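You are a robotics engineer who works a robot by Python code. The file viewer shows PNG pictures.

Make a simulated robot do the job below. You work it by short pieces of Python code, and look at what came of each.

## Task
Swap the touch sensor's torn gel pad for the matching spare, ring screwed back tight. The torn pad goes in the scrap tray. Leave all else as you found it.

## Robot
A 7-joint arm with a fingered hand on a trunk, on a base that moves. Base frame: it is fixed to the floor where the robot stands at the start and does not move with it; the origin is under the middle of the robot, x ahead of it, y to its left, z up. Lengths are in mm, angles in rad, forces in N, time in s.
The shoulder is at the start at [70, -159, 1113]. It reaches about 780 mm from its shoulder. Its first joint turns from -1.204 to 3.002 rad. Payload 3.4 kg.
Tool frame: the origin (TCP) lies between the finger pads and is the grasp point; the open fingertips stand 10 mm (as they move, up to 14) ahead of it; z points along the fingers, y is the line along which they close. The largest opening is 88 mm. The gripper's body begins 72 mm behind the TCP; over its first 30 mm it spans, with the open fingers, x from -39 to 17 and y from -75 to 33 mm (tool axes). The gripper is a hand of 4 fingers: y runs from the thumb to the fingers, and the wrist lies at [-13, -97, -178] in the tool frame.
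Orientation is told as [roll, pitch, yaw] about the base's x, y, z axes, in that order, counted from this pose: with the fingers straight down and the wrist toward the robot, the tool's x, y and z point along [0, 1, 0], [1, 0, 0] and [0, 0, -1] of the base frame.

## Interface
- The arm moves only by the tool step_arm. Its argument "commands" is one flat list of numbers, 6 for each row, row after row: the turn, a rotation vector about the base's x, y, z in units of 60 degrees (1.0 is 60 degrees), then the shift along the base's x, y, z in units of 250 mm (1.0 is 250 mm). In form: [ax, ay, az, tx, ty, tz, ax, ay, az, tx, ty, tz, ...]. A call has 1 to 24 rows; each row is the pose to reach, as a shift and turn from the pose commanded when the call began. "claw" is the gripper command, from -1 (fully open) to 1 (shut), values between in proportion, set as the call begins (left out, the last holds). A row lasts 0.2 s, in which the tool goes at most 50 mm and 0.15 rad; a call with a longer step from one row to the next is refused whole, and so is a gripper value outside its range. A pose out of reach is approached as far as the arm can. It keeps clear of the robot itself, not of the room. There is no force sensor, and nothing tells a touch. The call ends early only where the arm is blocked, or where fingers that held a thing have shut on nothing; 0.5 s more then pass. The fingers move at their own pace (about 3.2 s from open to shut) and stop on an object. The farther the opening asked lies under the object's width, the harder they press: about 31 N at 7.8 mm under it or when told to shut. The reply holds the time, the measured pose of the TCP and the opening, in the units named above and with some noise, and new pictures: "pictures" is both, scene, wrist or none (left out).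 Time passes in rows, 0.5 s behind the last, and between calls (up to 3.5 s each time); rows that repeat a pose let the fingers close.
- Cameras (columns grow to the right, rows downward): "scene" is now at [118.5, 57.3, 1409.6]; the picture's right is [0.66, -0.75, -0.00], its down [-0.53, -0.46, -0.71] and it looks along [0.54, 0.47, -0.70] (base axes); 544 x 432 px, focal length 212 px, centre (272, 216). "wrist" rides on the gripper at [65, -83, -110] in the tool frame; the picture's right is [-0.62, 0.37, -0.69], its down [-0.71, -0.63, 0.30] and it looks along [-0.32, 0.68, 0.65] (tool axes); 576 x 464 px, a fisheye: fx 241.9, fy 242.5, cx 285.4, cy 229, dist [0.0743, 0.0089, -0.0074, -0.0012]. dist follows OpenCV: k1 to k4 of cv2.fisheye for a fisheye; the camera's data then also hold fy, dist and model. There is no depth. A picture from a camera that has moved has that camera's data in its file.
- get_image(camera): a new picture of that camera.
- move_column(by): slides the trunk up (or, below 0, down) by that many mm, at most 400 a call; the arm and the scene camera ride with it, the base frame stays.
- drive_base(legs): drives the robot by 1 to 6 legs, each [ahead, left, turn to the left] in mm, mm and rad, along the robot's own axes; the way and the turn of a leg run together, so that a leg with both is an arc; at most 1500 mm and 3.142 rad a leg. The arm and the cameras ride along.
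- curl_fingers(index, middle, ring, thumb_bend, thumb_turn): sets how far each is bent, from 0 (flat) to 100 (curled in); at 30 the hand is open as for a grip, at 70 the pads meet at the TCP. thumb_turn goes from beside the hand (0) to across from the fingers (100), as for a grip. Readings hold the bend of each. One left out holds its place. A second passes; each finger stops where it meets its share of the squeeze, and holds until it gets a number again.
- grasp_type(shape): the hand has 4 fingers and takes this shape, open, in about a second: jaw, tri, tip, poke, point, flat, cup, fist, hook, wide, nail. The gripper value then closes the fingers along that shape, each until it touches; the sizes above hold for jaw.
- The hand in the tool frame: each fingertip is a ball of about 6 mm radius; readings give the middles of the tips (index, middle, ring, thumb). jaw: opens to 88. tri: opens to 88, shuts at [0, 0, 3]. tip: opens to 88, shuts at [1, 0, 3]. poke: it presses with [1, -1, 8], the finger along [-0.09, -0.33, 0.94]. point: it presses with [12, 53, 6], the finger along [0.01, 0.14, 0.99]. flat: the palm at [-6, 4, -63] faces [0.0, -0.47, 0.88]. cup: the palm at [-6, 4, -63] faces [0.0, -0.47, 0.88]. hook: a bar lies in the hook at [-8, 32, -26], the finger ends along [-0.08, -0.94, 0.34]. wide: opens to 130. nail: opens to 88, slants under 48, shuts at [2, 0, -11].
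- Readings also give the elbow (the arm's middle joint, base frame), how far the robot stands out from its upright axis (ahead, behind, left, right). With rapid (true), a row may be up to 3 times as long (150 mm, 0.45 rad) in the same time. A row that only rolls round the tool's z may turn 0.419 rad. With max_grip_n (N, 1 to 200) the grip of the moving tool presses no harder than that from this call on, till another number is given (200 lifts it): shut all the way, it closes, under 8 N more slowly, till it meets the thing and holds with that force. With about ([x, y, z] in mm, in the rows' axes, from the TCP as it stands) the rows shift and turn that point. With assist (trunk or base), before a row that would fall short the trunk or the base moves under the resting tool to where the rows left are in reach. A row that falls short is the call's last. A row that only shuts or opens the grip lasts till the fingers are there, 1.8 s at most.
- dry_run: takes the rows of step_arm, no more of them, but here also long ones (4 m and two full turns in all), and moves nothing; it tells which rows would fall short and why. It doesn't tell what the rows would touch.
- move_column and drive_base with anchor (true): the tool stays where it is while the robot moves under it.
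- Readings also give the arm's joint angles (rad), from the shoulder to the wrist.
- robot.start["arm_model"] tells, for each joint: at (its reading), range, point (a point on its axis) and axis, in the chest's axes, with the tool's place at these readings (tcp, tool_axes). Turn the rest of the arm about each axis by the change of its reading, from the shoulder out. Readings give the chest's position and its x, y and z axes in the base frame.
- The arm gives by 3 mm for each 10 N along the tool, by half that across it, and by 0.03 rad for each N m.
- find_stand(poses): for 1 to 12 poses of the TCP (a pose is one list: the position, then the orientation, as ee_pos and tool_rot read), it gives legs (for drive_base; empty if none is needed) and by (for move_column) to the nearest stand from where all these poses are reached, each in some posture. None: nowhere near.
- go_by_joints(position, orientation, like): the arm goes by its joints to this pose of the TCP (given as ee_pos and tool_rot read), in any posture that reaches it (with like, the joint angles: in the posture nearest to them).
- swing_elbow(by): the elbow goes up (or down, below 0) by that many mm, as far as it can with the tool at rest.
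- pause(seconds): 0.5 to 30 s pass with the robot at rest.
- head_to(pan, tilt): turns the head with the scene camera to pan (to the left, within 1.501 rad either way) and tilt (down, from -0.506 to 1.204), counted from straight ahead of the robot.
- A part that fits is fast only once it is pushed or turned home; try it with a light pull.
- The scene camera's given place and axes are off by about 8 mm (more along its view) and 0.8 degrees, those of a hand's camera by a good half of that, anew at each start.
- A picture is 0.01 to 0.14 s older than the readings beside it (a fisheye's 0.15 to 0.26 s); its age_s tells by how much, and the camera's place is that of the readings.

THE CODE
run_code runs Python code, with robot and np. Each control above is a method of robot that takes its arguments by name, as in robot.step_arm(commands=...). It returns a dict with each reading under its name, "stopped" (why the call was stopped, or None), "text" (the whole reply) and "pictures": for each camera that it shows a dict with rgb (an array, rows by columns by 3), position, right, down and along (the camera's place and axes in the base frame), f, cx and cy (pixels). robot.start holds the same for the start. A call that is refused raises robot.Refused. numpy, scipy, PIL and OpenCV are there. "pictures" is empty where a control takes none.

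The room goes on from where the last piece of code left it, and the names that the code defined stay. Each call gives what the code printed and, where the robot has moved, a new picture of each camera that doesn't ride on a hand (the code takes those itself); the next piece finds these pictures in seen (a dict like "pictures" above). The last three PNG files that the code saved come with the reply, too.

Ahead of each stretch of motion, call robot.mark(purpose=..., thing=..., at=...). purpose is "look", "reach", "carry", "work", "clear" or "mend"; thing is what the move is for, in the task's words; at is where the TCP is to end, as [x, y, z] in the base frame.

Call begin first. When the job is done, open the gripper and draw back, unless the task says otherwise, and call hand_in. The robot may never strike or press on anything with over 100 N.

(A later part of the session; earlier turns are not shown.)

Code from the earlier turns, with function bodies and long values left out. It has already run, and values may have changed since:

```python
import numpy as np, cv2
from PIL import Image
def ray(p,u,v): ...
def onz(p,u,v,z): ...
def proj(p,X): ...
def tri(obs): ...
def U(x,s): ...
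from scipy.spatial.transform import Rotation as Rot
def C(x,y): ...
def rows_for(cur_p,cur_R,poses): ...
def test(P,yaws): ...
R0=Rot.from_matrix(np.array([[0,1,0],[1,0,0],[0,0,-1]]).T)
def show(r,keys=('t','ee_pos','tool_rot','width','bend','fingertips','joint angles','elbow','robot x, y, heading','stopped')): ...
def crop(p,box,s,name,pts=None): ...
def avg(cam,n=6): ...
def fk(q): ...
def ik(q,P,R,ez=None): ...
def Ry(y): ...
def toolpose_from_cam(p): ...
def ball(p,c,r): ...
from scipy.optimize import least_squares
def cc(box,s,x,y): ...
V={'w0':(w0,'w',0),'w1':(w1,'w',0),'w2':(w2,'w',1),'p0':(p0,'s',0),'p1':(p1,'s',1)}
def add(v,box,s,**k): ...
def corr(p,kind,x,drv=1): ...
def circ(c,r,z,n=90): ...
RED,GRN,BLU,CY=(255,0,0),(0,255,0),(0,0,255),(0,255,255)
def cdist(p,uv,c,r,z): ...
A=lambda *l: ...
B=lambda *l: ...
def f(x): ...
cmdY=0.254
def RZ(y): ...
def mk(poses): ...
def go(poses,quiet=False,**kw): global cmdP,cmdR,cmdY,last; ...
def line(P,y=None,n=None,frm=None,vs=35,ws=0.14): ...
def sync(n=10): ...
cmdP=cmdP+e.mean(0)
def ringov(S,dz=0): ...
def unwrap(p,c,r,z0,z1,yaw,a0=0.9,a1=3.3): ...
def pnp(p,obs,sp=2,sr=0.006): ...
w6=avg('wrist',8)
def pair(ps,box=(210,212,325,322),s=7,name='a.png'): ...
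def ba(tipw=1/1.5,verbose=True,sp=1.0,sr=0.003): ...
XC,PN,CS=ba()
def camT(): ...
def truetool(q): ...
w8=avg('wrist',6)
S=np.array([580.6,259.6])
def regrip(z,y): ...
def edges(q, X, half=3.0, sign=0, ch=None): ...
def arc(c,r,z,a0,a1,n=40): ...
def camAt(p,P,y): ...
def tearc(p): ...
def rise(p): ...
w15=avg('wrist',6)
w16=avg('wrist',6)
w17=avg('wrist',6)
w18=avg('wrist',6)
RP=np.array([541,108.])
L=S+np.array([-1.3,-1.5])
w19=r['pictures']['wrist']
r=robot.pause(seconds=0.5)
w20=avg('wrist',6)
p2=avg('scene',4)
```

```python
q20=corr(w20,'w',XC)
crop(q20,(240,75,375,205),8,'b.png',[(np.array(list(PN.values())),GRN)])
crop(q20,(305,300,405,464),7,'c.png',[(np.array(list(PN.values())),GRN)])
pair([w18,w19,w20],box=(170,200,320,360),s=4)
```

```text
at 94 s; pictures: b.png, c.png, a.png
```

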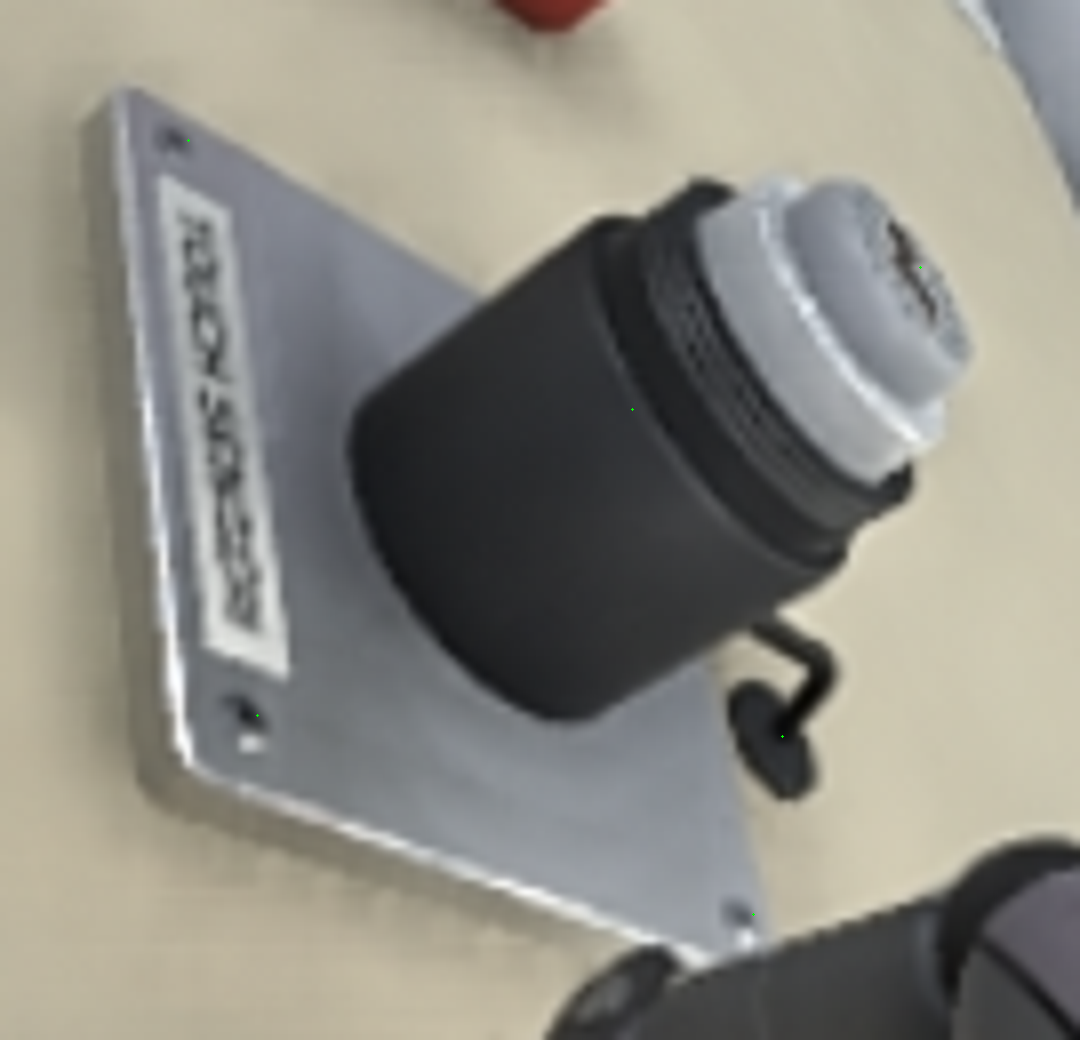

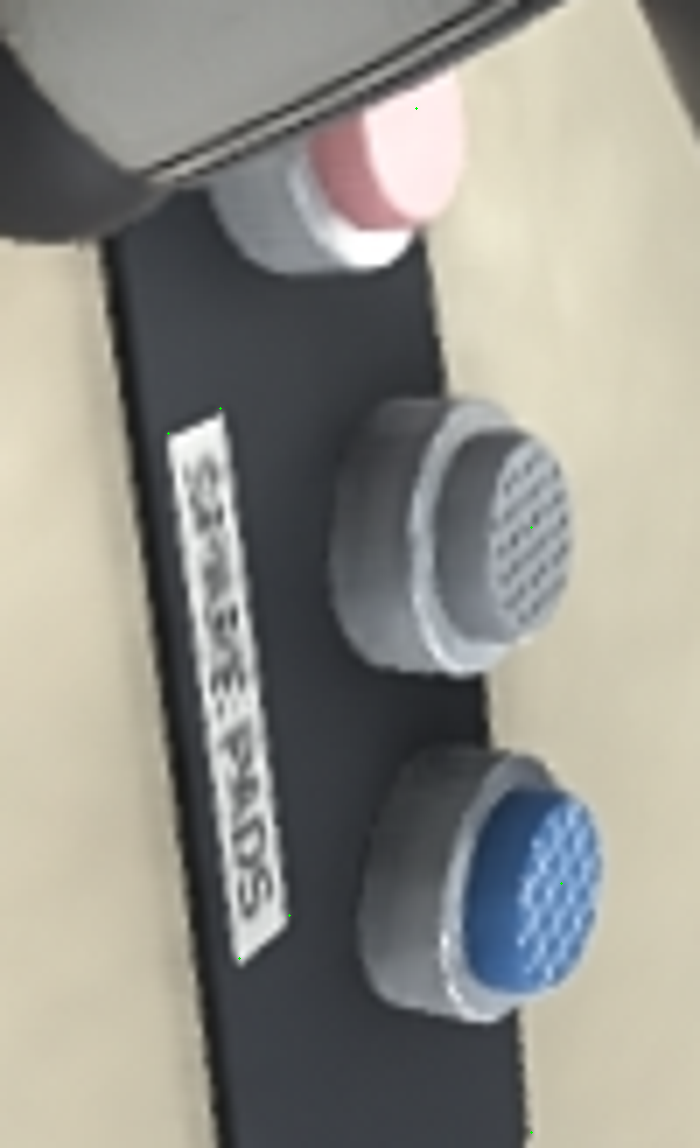

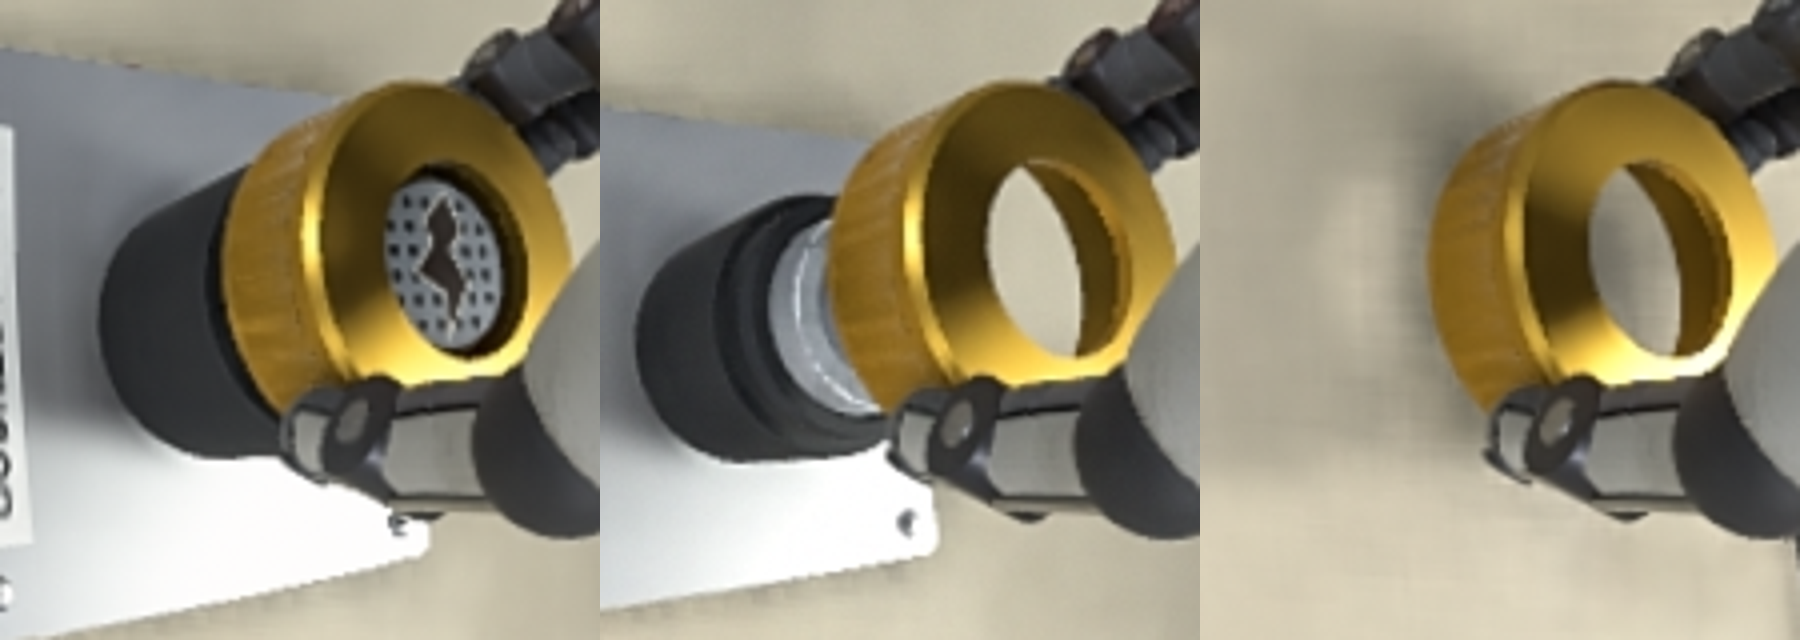

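```python
V['w20']=(w20,'w',1)
add('w20',(240,75),8,sFL=(174,141),sFR=(246,716),sBR=(740,914),grom=(773,738),torn=(912,270))
add('w20',(305,300),7,lBL=(167,434),lTL=(220,413),lBR=(237,966),lTR=(288,925),grey=(532,538),blue=(562,888))
# lagged picture: give it the lagged yaw
def rotview(p,c,a):
    q=dict(p);Rz=RZ(a).as_matrix();c=np.array([c[0],c[1],0]);q['position']=Rz@(p['position']-c)+c
    for k in('right','down','along'):q[k]=Rz@p[k]
    return q
V['w6']=(rotview(dict(w6,**{k:w8[k] for k in('position','right','down','along')}),S,-0.043),'w',1)
XC,PN,CS=ba()
for v in('w2','w3','w4','w5','w6','w20'):
    t,Rt=truetool(CS[v]);print(v,t,(Rot.from_matrix(Rt)*R0.inv()).as_euler('xyz'),Rt.T@(PN['torn']-t))
Sb=PN['torn'][:2];zt=PN['torn'][2]
def sens(Sb,zt): return [(circ(Sb,13,zt,50),RED),(circ(Sb,19.5,zt-8,60),GRN),(circ(Sb,19.5,zt-16.5,60),CY),(circ(Sb,23.5,zt-16.5),RED),(circ(Sb,26,zt-27),BLU),(circ(Sb,26,zt-68),RED)]
crop(CS['w20'],(275,85,370,175),11,'b.png',sens(Sb,zt))
G=PN['grey']
crop(CS['w20'],(340,345,400,405),14,'c.png',[(circ(G,13,G[2],50),RED),(circ(G,14.5,G[2]-8,50),GRN),(circ(G,19.5,G[2]-8,50),BLU),(circ(G,19.5,G[2]-21.3,50),CY)])
```

```text
cam [ 1.981  2.975  2.497 -0.006 -0.007  0.003  1.402 -0.28  -4.078  0.006  0.004  0.007  0.704 -1.013  0.001] 
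sd [0.702 0.602 0.934 0.003 0.002 0.002 3.377 3.374 3.275 0.005 0.005 0.004 1.317 1.528 0.002] rms px 0.212165695169292 tips [ 0.006 -0.13   0.227 -0.248 -0.13   0.504]
blue [687.012 -17.679 822.788] [1.161 1.092 1.138]
grey [677.075  33.397 822.898] [1.003 0.945 1.126]
grom [654.066 278.569 799.195] [0.664 0.6   1.146]
lBL [623.388  49.559 801.328] [0.85  0.836 1.134]
lBR [640.783 -19.214 801.348] [1.039 1.041 1.137]
lTL [633.906  52.003 801.518] [0.871 0.836 1.138]
lTR [651.555 -16.426 801.486] [1.057 1.047 1.139]
mBL [673.477 139.351 801.239] [0.728 0.716 1.134]
mBR [725.958 -74.531 801.339] [1.425 1.341 1.145]
mFL [602.214 121.655 801.108] [0.635 0.666 1.133]
mFR [654.044 -92.202 801.283] [1.275 1.292 1.144]
pink [647.815  89.419 822.637] [0.877 0.806 1.19 ]
sBL [608.825 314.664 806.781] [0.638 0.624 1.11 ]
sBR [630.835 225.542 806.523] [0.564 0.525 1.111]
sFL [519.82  292.445 806.591] [0.582 0.593 1.113]
sFR [541.758 203.453 806.547] [0.529 0.51  1.095]
torn [580.149 259.971 873.894] [0.498 0.483 1.015]
w0 [ 0.207  0.403  0.306 -0.    -0.001  0.001]
w1 [-0.335 -0.538  0.485  0.001  0.001 -0.   ]
w2 [-0.604 -0.257 -0.322  0.003  0.003  0.002]
p0 [ 0.301 -0.122 -0.161  0.     0.     0.   ]
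p1 [-0.143  0.233  0.241 -0.    -0.001 -0.001]
w3 [ 0.233  0.203 -0.582 -0.     0.001  0.006]
w4 [ 0.199  0.035  0.691 -0.002  0.     0.001]
w5 [ 0.055 -0.193  0.204 -0.002  0.001 -0.01 ]
w6 [-0.359  0.218 -0.511  0.004 -0.002 -0.003]
w20 [ 0.424  0.009 -0.342  0.002 -0.001 -0.001]
w2 [568.632 265.663 959.299] [0.005 0.004 0.256] [-8.868 10.064 85.32 ]
w3 [576.563 262.844 903.737] [ 0.004 -0.001 -0.292] [-1.83   4.242 29.838]
w4 [579.108 263.048 865.148] [ 0.001  0.001 -0.292] [-2.637  1.876 -8.75 ]
w5 [580.187 258.661 865.363] [0.006 0.003 2.84 ] [-1.188  0.397 -8.54 ]
w6 [580.995 258.176 865.854] [ 0.005  0.006 -3.085] [-1.798  0.695 -8.054]
w20 [540.554 108.477 823.795] [ 0.004 -0.001  1.097] [ 34.05  152.94  -49.832]
at 94 s; pictures: b.png, c.png
```

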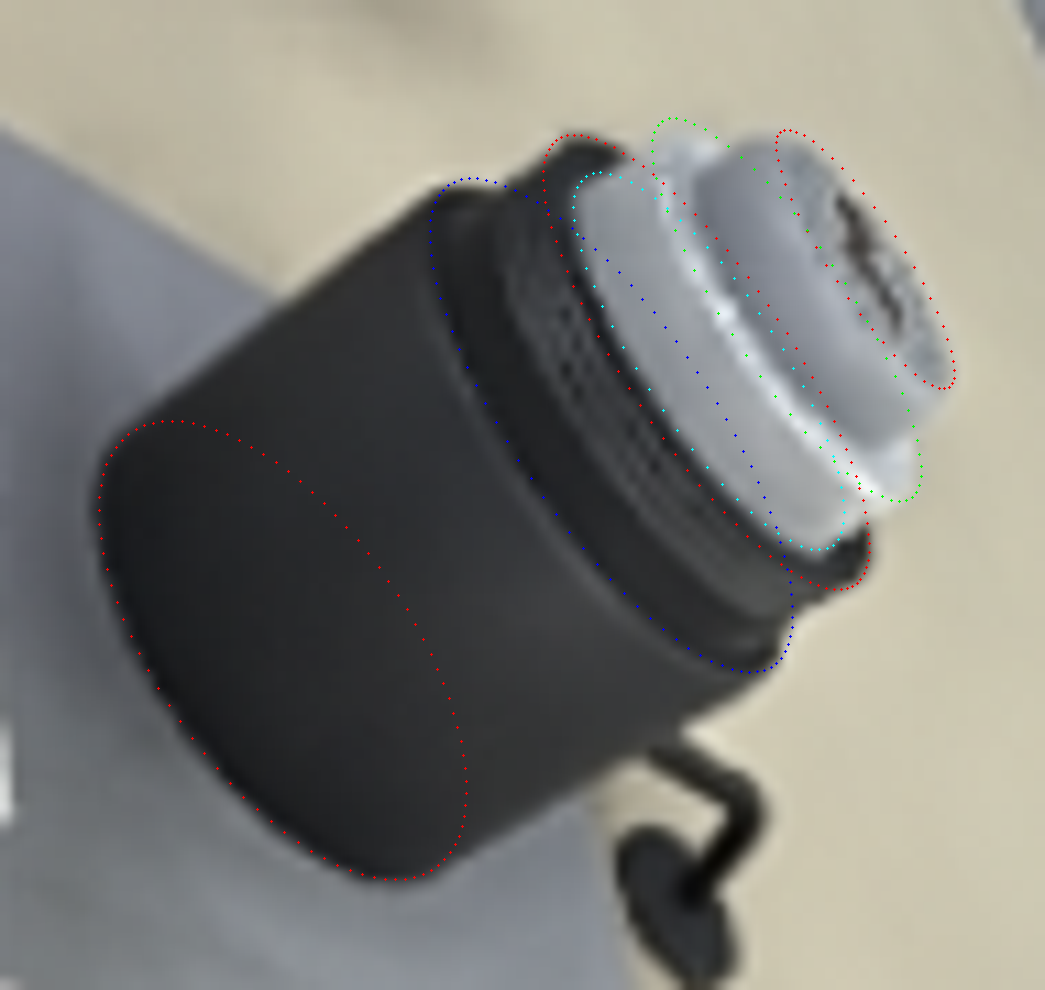

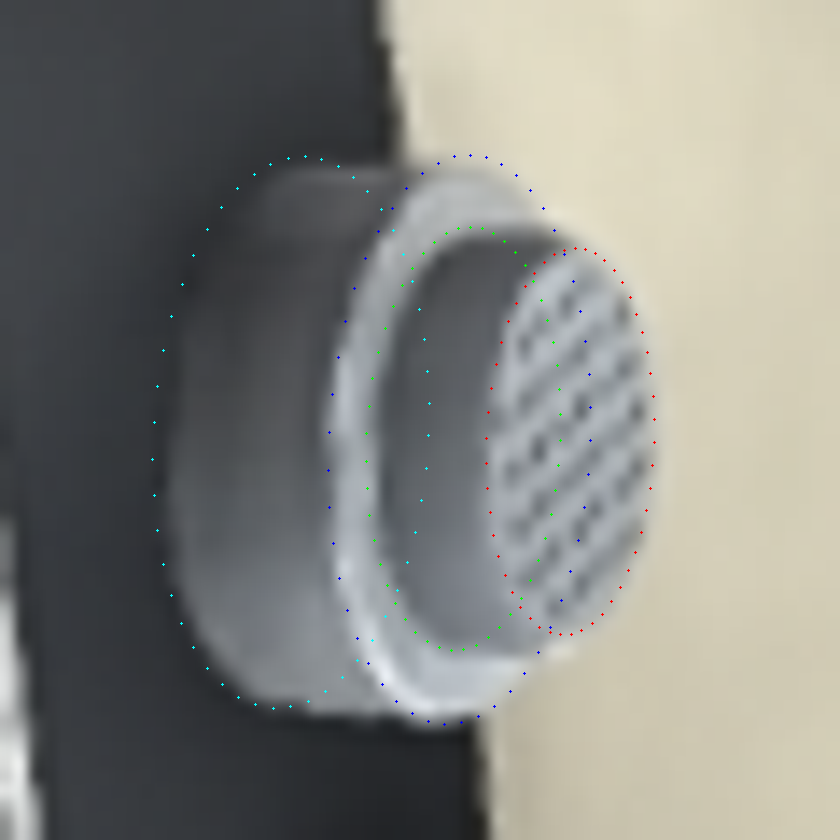

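```python
r=go([([*RP,z],1.1) for z in (821,817.5,815.5)])
r=go([([*RP,815.5],1.1)],claw=-0.72)
assert r['width']>68
w21=avg('wrist',4)
S=np.array([580.6,259.6])
robot.mark(purpose='reach',thing='torn gel pad',at=[*map(float,S),869])
path=[([*RP,828],1.1),([*RP,848],1.08)]+[([*(RP+(S-RP)*s_),z],y) for s_,z,y in ((0.08,874,0.98),(0.25,897,0.84),(0.5,908,0.70),(0.75,910,0.56),(0.93,906,0.42),(1,897,0.3),(1,888,0.3))]
r=go(path)
r=robot.pause(seconds=0.5)
w22=avg('wrist',6)
crop(corr(w22,'w',XC),(150,190,330,370),6,'a.png',sens(Sb,zt))
pair([w20,w21],box=(170,190,340,370),s=4,name='b.png')
```

```text
t: 95.2 | ee_pos: [541.6, 108.1, 815.2] | tool_rot: [0.0, -0.001, 1.097] | width: 47.0 | bend: [43.0, 45.0, 100.0, 55.0, 99.0] | fingertips: [[6.0, 33.8, 5.3], [-7.2, 34.3, 2.5], [-21.8, -3.3, -55.1], [0.5, -28.7, 3.4]] | joint angles: [2.536, 1.042, -0.099, 2.002, -0.297, -0.229, -1.374] | elbow: [344.5, -95.2, 1210.8] | robot x, y, heading: [79.2, 250.3, 0.252] | stopped: None
t: 96.9 | ee_pos: [540.8, 107.2, 814.1] | tool_rot: [0.0, -0.001, 1.097] | width: 77.1 | bend: [35.0, 36.0, 95.0, 37.0, 98.0] | fingertips: [[7.3, 40.5, 4.9], [-6.8, 44.0, 2.7], [-20.6, -5.3, -46.6], [0.3, -45.4, 1.9]] | joint angles: [2.534, 1.045, -0.099, 1.998, -0.298, -0.23, -1.377] | elbow: [343.5, -95.6, 1210.3] | robot x, y, heading: [79.2, 250.3, 0.252] | stopped: None
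t: 99.3 | ee_pos: [581.8, 260.2, 888.1] | tool_rot: [0.004, 0.002, 0.299] | width: 77.0 | bend: [35.0, 36.0, 95.0, 37.0, 98.0] | fingertips: [[7.3, 40.5, 4.9], [-6.8, 44.0, 2.7], [-20.6, -5.3, -46.6], [0.3, -45.4, 1.9]] | joint angles: [2.506, 0.124, 0.15, 2.126, 0.524, 0.298, -0.613] | elbow: [374.5, 133.9, 1321.8] | robot x, y, heading: [79.2, 250.2, 0.254] | stopped: None
at 100 s; pictures: scene, a.png, b.png
```

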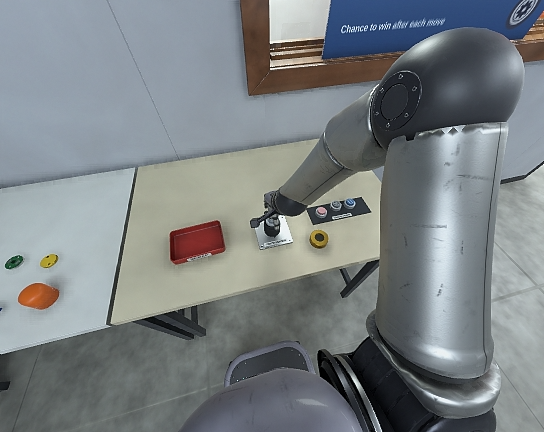

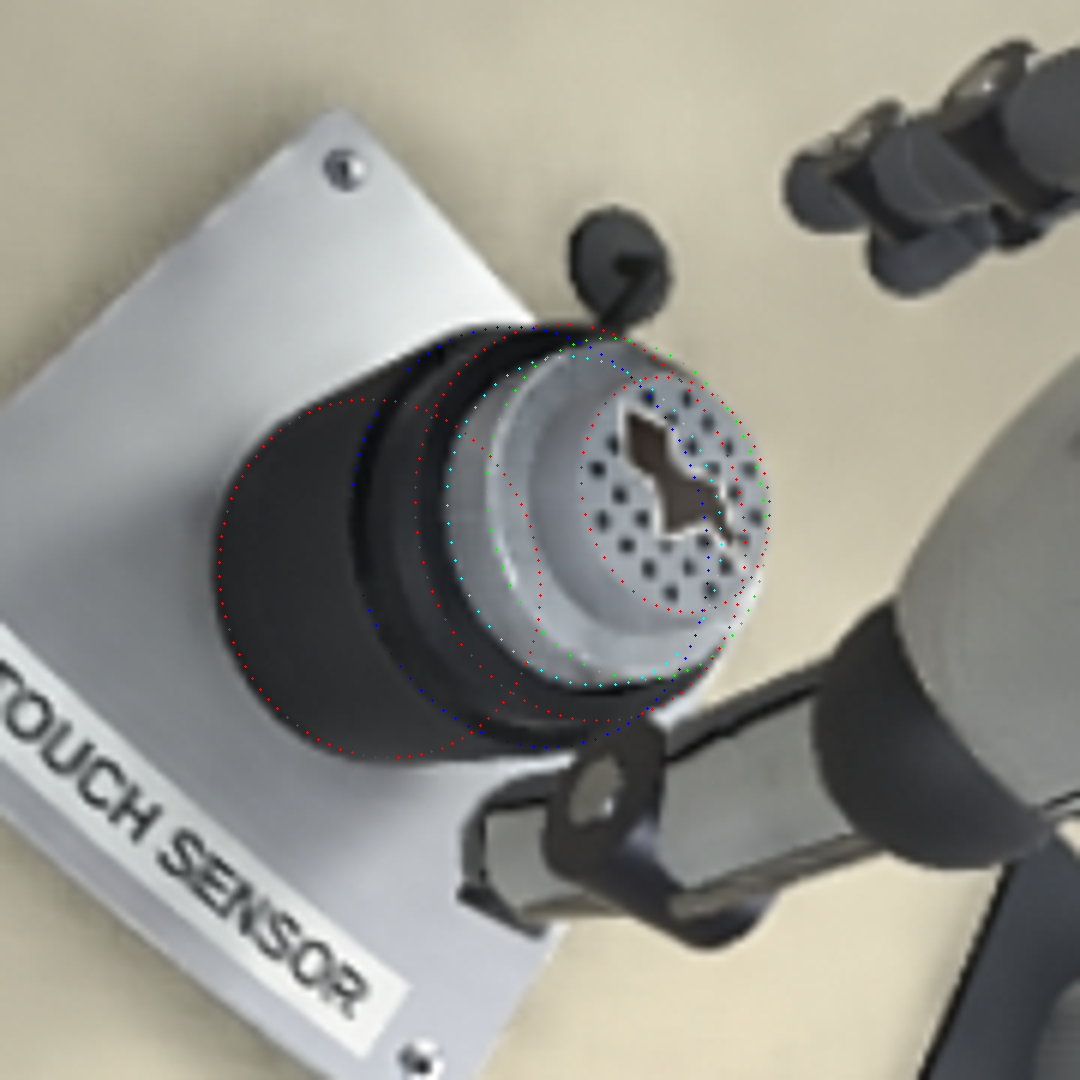

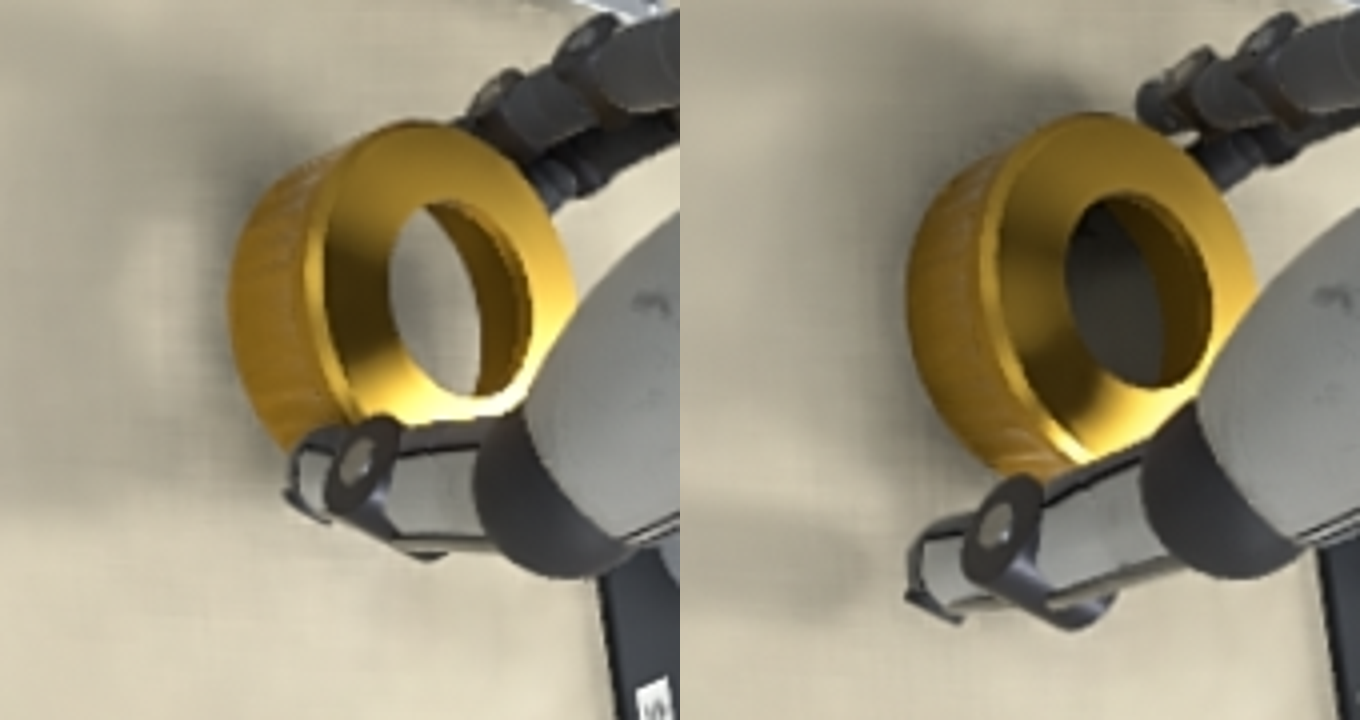

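```python
V['w22']=(w22,'w',1)
add('w22',(150,190),6,sBL=(344,170),sFR=(420,1059),grom=(618,264),torn=(679,494))
r=go([([*S,z],0.3) for z in (881,874,869)],claw=-0.35)
w23=avg('wrist',4)
r=go([([*S,869],0.3)],claw=1,max_grip_n=10)
w24=avg('wrist',6);p3=avg('scene',4)
pair([w23,w24],box=(195,200,330,350),s=6,name='b.png')
```

```text
t: 101.0 | ee_pos: [580.9, 259.1, 868.5] | tool_rot: [0.004, 0.002, 0.3] | width: 56.2 | bend: [44.0, 44.0, 95.0, 45.0, 99.0] | fingertips: [[7.6, 34.9, 3.3], [-6.8, 34.8, 2.7], [-20.9, -5.5, -46.6], [0.5, -34.8, 1.7]] | joint angles: [2.438, 0.152, 0.164, 2.114, 0.487, 0.354, -0.606] | elbow: [388.9, 129.0, 1305.3] | robot x, y, heading: [79.2, 250.3, 0.252] | stopped: None
t: 103.1 | ee_pos: [581.2, 259.6, 869.0] | tool_rot: [0.007, 0.001, 0.301] | width: 30.6 | bend: [56.0, 54.0, 100.0, 56.0, 100.0] | fingertips: [[6.9, 20.6, 4.4], [-8.5, 23.2, 3.8], [-21.4, -6.6, -52.0], [0.9, -22.2, 1.4]] | joint angles: [2.44, 0.15, 0.164, 2.114, 0.485, 0.354, -0.606] | elbow: [389.5, 128.8, 1306.4] | robot x, y, heading: [79.2, 250.3, 0.254] | stopped: None
at 103 s; pictures: scene, b.png
```

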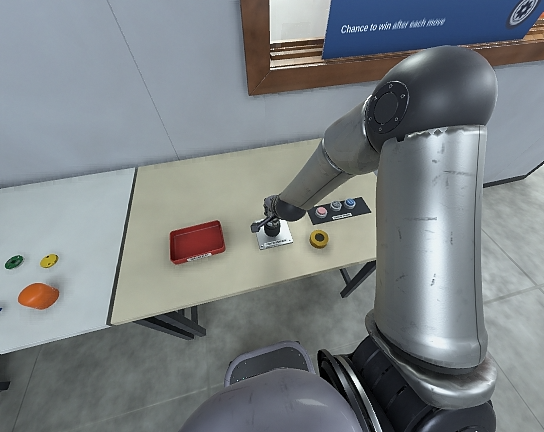

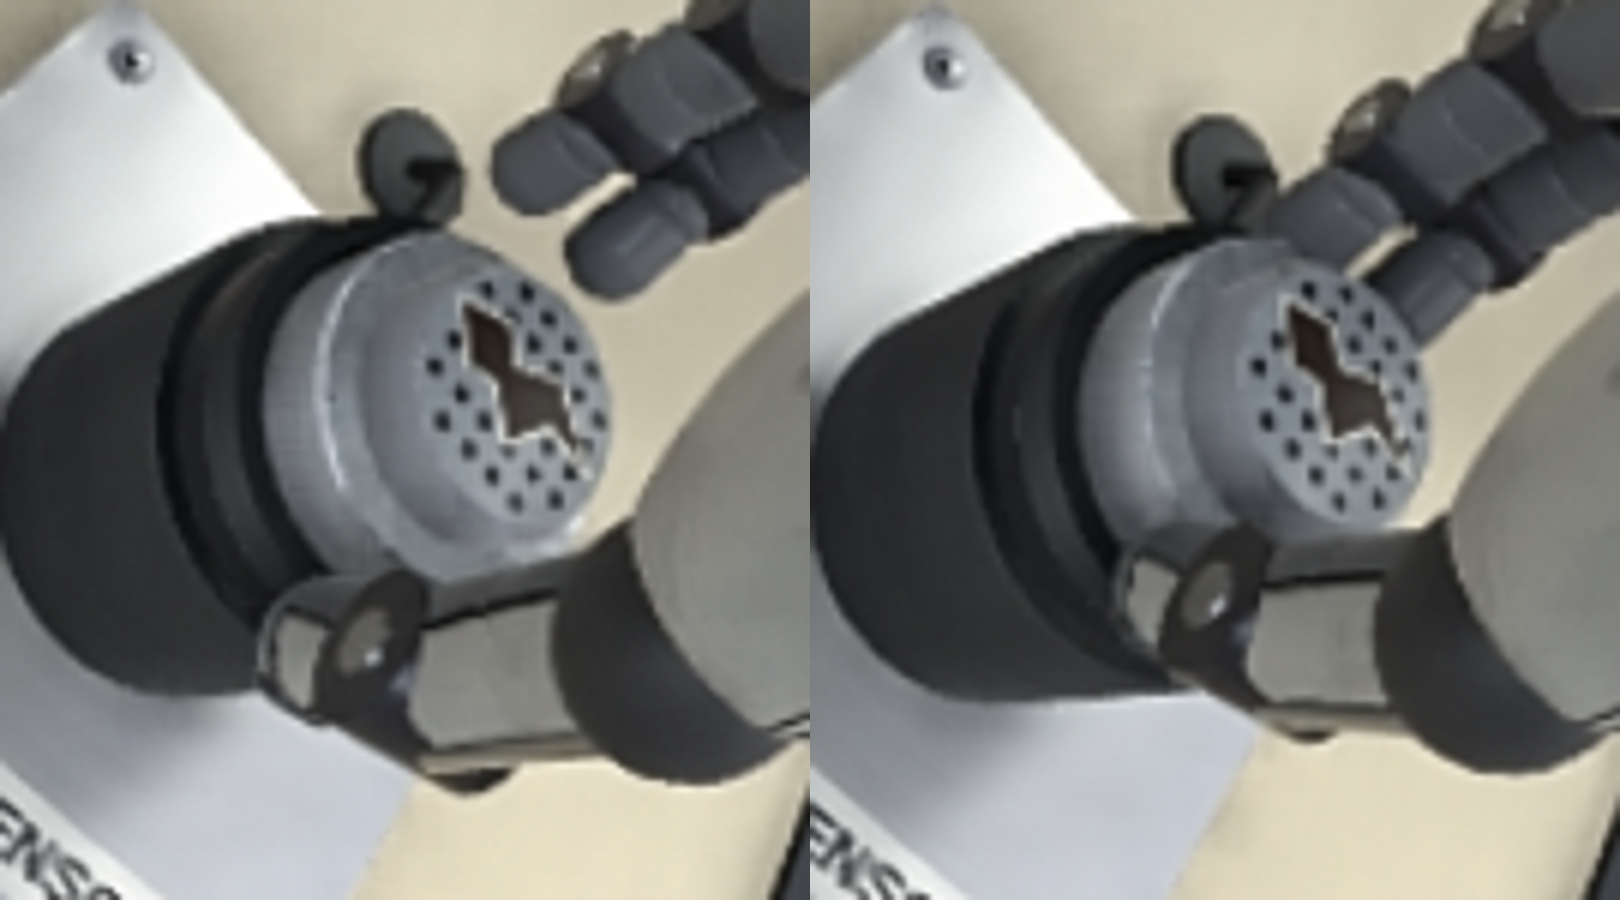

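```python
q3_=corr(p3,'s',XC)
crop(q3_,(155,205,245,280),10,'c.png')
robot.mark(purpose='carry',thing='torn gel pad',at=[532,494,819])
r=go([([*S,z],0.3) for z in (872,877,886,898)])
w25=avg('wrist',4)
pair([w24,w25],box=(185,200,330,350),s=6,name='b.png')
```

```text
t: 104.4 | ee_pos: [581.1, 260.7, 898.6] | tool_rot: [0.005, 0.001, 0.301] | width: 30.1 | bend: [56.0, 56.0, 100.0, 55.0, 100.0] | fingertips: [[6.9, 20.6, 4.4], [-6.9, 21.7, 3.9], [-21.7, -3.0, -54.7], [0.9, -22.2, 1.4]] | joint angles: [2.543, 0.103, 0.14, 2.135, 0.534, 0.267, -0.606] | elbow: [365.6, 136.3, 1329.2] | robot x, y, heading: [79.2, 250.2, 0.252] | stopped: None
at 104 s; pictures: scene, c.png, b.png
```

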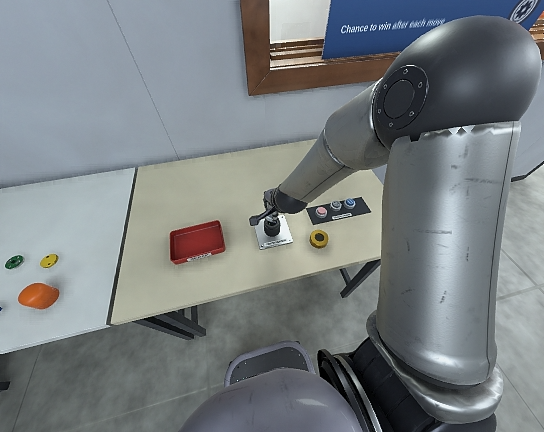

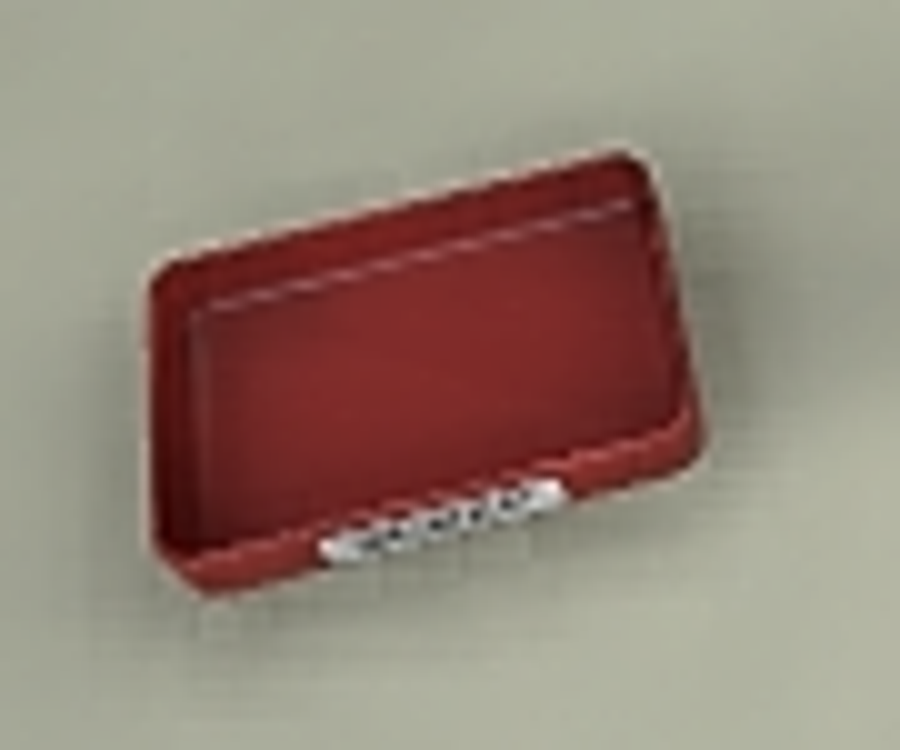

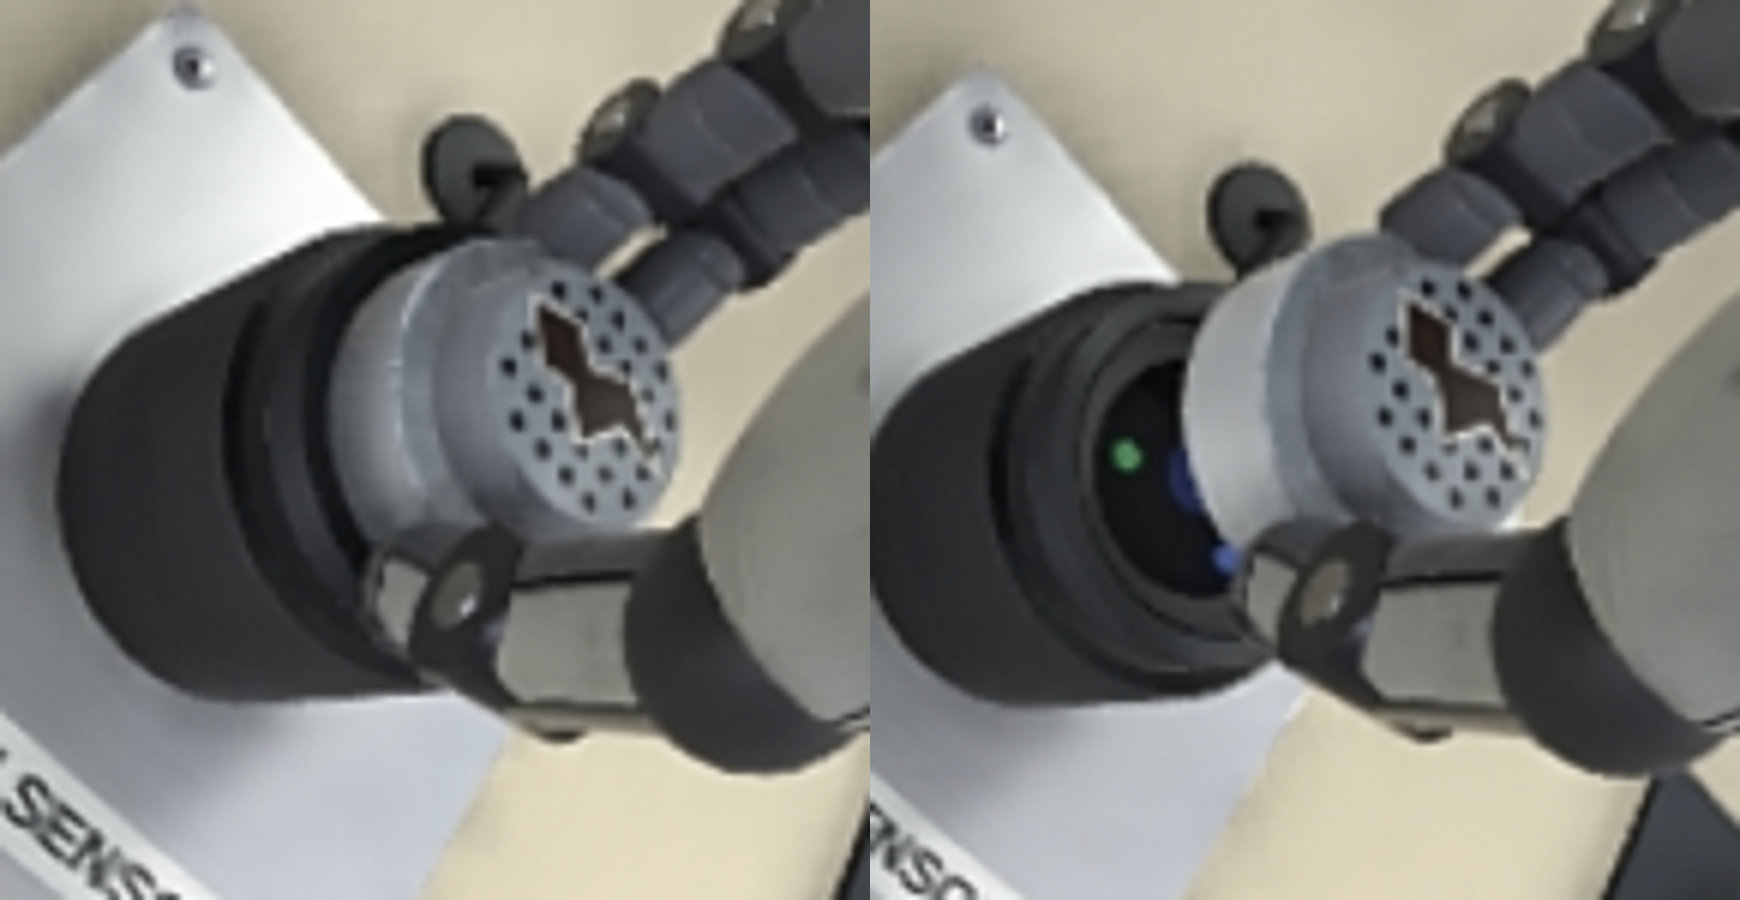

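```python
w25=avg('wrist',6)
print(tri([(q3_,*cc((155,205),10,640,155)),(CS['w2'],*cc((0,0),2,277,283)),(CS['w20'],*cc((0,0),2,643,137))]))
cs_=[onz(q3_,*cc((155,205),10,*u),825) for u in ((147,262),(648,143),(705,418),(157,568))]
T=np.mean(cs_,0)[:2];print(cs_,T)
assert np.linalg.norm(T-[532,494])<10
path=[([*(S+(T-S)*s_),z],y) for s_,z,y in ((0.08,902,0.36),(0.22,903,0.47),(0.40,901,0.6),(0.58,895,0.72),(0.76,884,0.84),(0.90,868,0.94),(0.98,848,1.0),(1,832,1.0),(1,823,1.0),(1,818.5,1.0))]
print(go(path,dry=True)['text'])
r=go(path)
w26=avg('wrist',4);p4=avg('scene',6)
Image.fromarray(w26['rgb']).resize((1152,928),Image.LANCZOS).save('w.png')
crop(p4,(155,185,305,280),8,'c.png')
```

```text
(array([602.309, 436.233, 829.043]), [0.9, 1.4, 1.2])
[array([564.085, 588.001, 825.   ]), array([609.8  , 434.614, 825.   ]), array([507.45 , 402.789, 825.   ]), array([459.466, 555.723, 825.   ])] [535.2   495.282]
every row is in reach
fingertips at the last pose, as now bent (base frame): [[541.0, 517.0, 814.0], [553.0, 509.0, 815.0], [551.0, 481.0, 873.0], [523.0, 477.0, 816.0]]
t: 107.6 | ee_pos: [536.3, 496.2, 820.8] | tool_rot: [-0.005, -0.002, 1.001] | width: 30.2 | bend: [56.0, 56.0, 100.0, 55.0, 100.0] | fingertips: [[6.9, 20.6, 4.4], [-6.9, 21.7, 3.9], [-21.7, -3.0, -54.7], [0.9, -22.2, 1.4]] | joint angles: [2.107, -0.246, 0.445, 1.588, 0.328, 0.098, -0.731] | elbow: [402.0, 252.6, 1231.8] | robot x, y, heading: [79.2, 250.3, 0.252] | stopped: None
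at 108 s; pictures: scene, w.png, c.png
```

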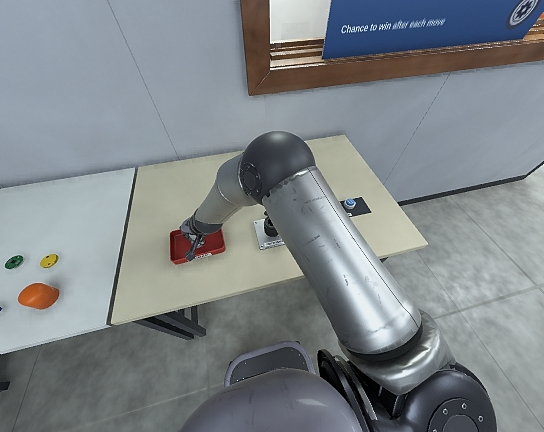

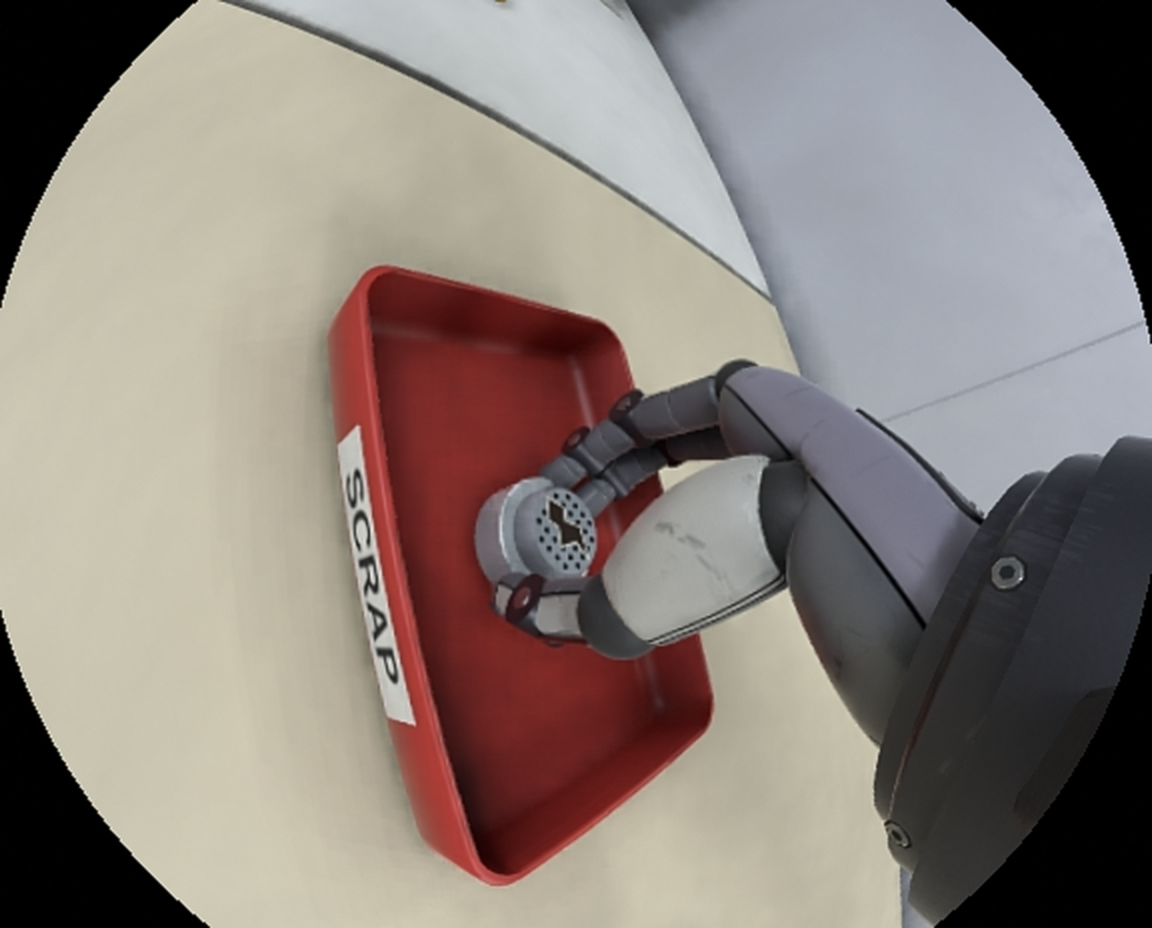

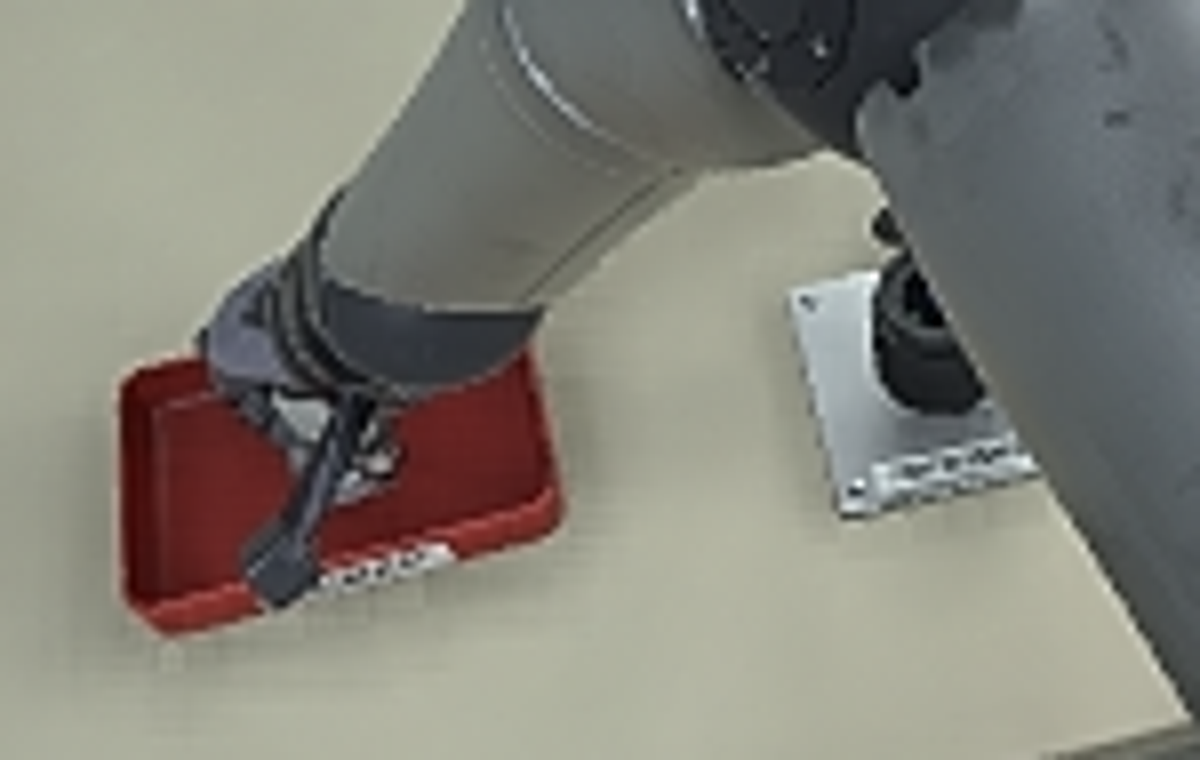

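```python
r=go([([*T,818.5],1.0)],claw=-0.35)
assert r['width']>48
G=PN['grey'][:2]+np.array([0.4,-0.4])
robot.mark(purpose='reach',thing='matching spare pad (grey, dotted)',at=[*map(float,G),816])
M=np.array([598,262.])
path=[([*T,832],1.0),([*T,855],1.0)]+[([*(T+(M-T)*s_),z],y) for s_,z,y in ((0.07,880,0.95),(0.22,900,0.85),(0.41,912,0.75),(0.61,918,0.65),(0.81,920,0.56),(1,920,0.5))]
r=go(path,pictures='wrist');w27=r['pictures']['wrist']
path=[([*(M+(G-M)*s_),z],y) for s_,z,y in ((0.17,920,0.46),(0.36,916,0.42),(0.55,908,0.38),(0.73,896,0.34),(0.88,880,0.31),(0.98,860,0.3),(1,842,0.3))]
r=go(path); r=robot.pause(seconds=0.5);show(r)
w28=avg('wrist',6);p5=avg('scene',6)
crop(w27,(130,190,290,350),6,'a.png')
Gb=PN['grey']
def padov(c,zt): return [(circ(c,13,zt,50),RED),(circ(c,14.3,zt-8,50),GRN),(circ(c,19,zt-8.2,60),BLU),(circ(c,19,zt-21.2,60),CY),(np.array(list(PN.values())),GRN)]
crop(corr(w28,'w',XC),(140,170,340,380),6,'b.png',padov(Gb,Gb[2]))
```

```text
t: 108.9 | ee_pos: [535.5, 496.1, 818.8] | tool_rot: [-0.005, -0.001, 1.001] | width: 59.1 | bend: [43.0, 43.0, 95.0, 44.0, 99.0] | fingertips: [[6.5, 34.7, 5.2], [-7.4, 34.8, 3.0], [-21.4, -6.5, -47.6], [0.7, -35.7, 2.5]] | joint angles: [2.107, -0.248, 0.443, 1.588, 0.328, 0.096, -0.731] | elbow: [399.2, 252.6, 1231.0] | robot x, y, heading: [79.2, 250.2, 0.252] | stopped: None
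t: 111.2 | ee_pos: [598.9, 260.0, 918.5] | tool_rot: [0.002, -0.001, 0.5] | width: 59.9 | bend: [43.0, 43.0, 95.0, 43.0, 99.0] | fingertips: [[6.5, 34.7, 5.2], [-7.4, 34.8, 3.0], [-21.4, -6.5, -47.6], [-0.4, -37.4, 3.5]] | joint angles: [2.566, 0.192, 0.119, 2.049, 0.318, 0.103, -0.648] | elbow: [365.0, 110.8, 1327.2] | robot x, y, heading: [79.2, 250.3, 0.252] | stopped: None
t: 113.9 | ee_pos: [677.3, 34.6, 841.3] | tool_rot: [-0.001, -0.002, 0.301] | width: 59.9 | bend: [43.0, 43.0, 95.0, 43.0, 99.0] | fingertips: [[6.5, 34.7, 5.2], [-7.4, 34.8, 3.0], [-21.4, -6.5, -47.6], [-0.4, -37.4, 3.5]] | joint angles: [2.36, 0.766, -0.08, 1.649, 0.042, -0.04, -0.852] | elbow: [390.7, -33.6, 1234.5] | robot x, y, heading: [79.2, 250.2, 0.252] | stopped: None
t: 114.4 | ee_pos: [677.4, 34.6, 841.4] | tool_rot: [-0.001, -0.002, 0.301] | width: 59.9 | bend: [43.0, 43.0, 95.0, 43.0, 99.0] | fingertips: [[6.5, 34.7, 5.2], [-7.4, 34.8, 3.0], [-21.4, -6.5, -47.6], [-0.4, -37.4, 3.5]] | joint angles: [2.36, 0.766, -0.08, 1.649, 0.042, -0.04, -0.852] | elbow: [390.7, -33.6, 1234.5] | robot x, y, heading: [79.2, 250.2, 0.252] | stopped: None
at 114 s; pictures: scene, a.png, b.png
```

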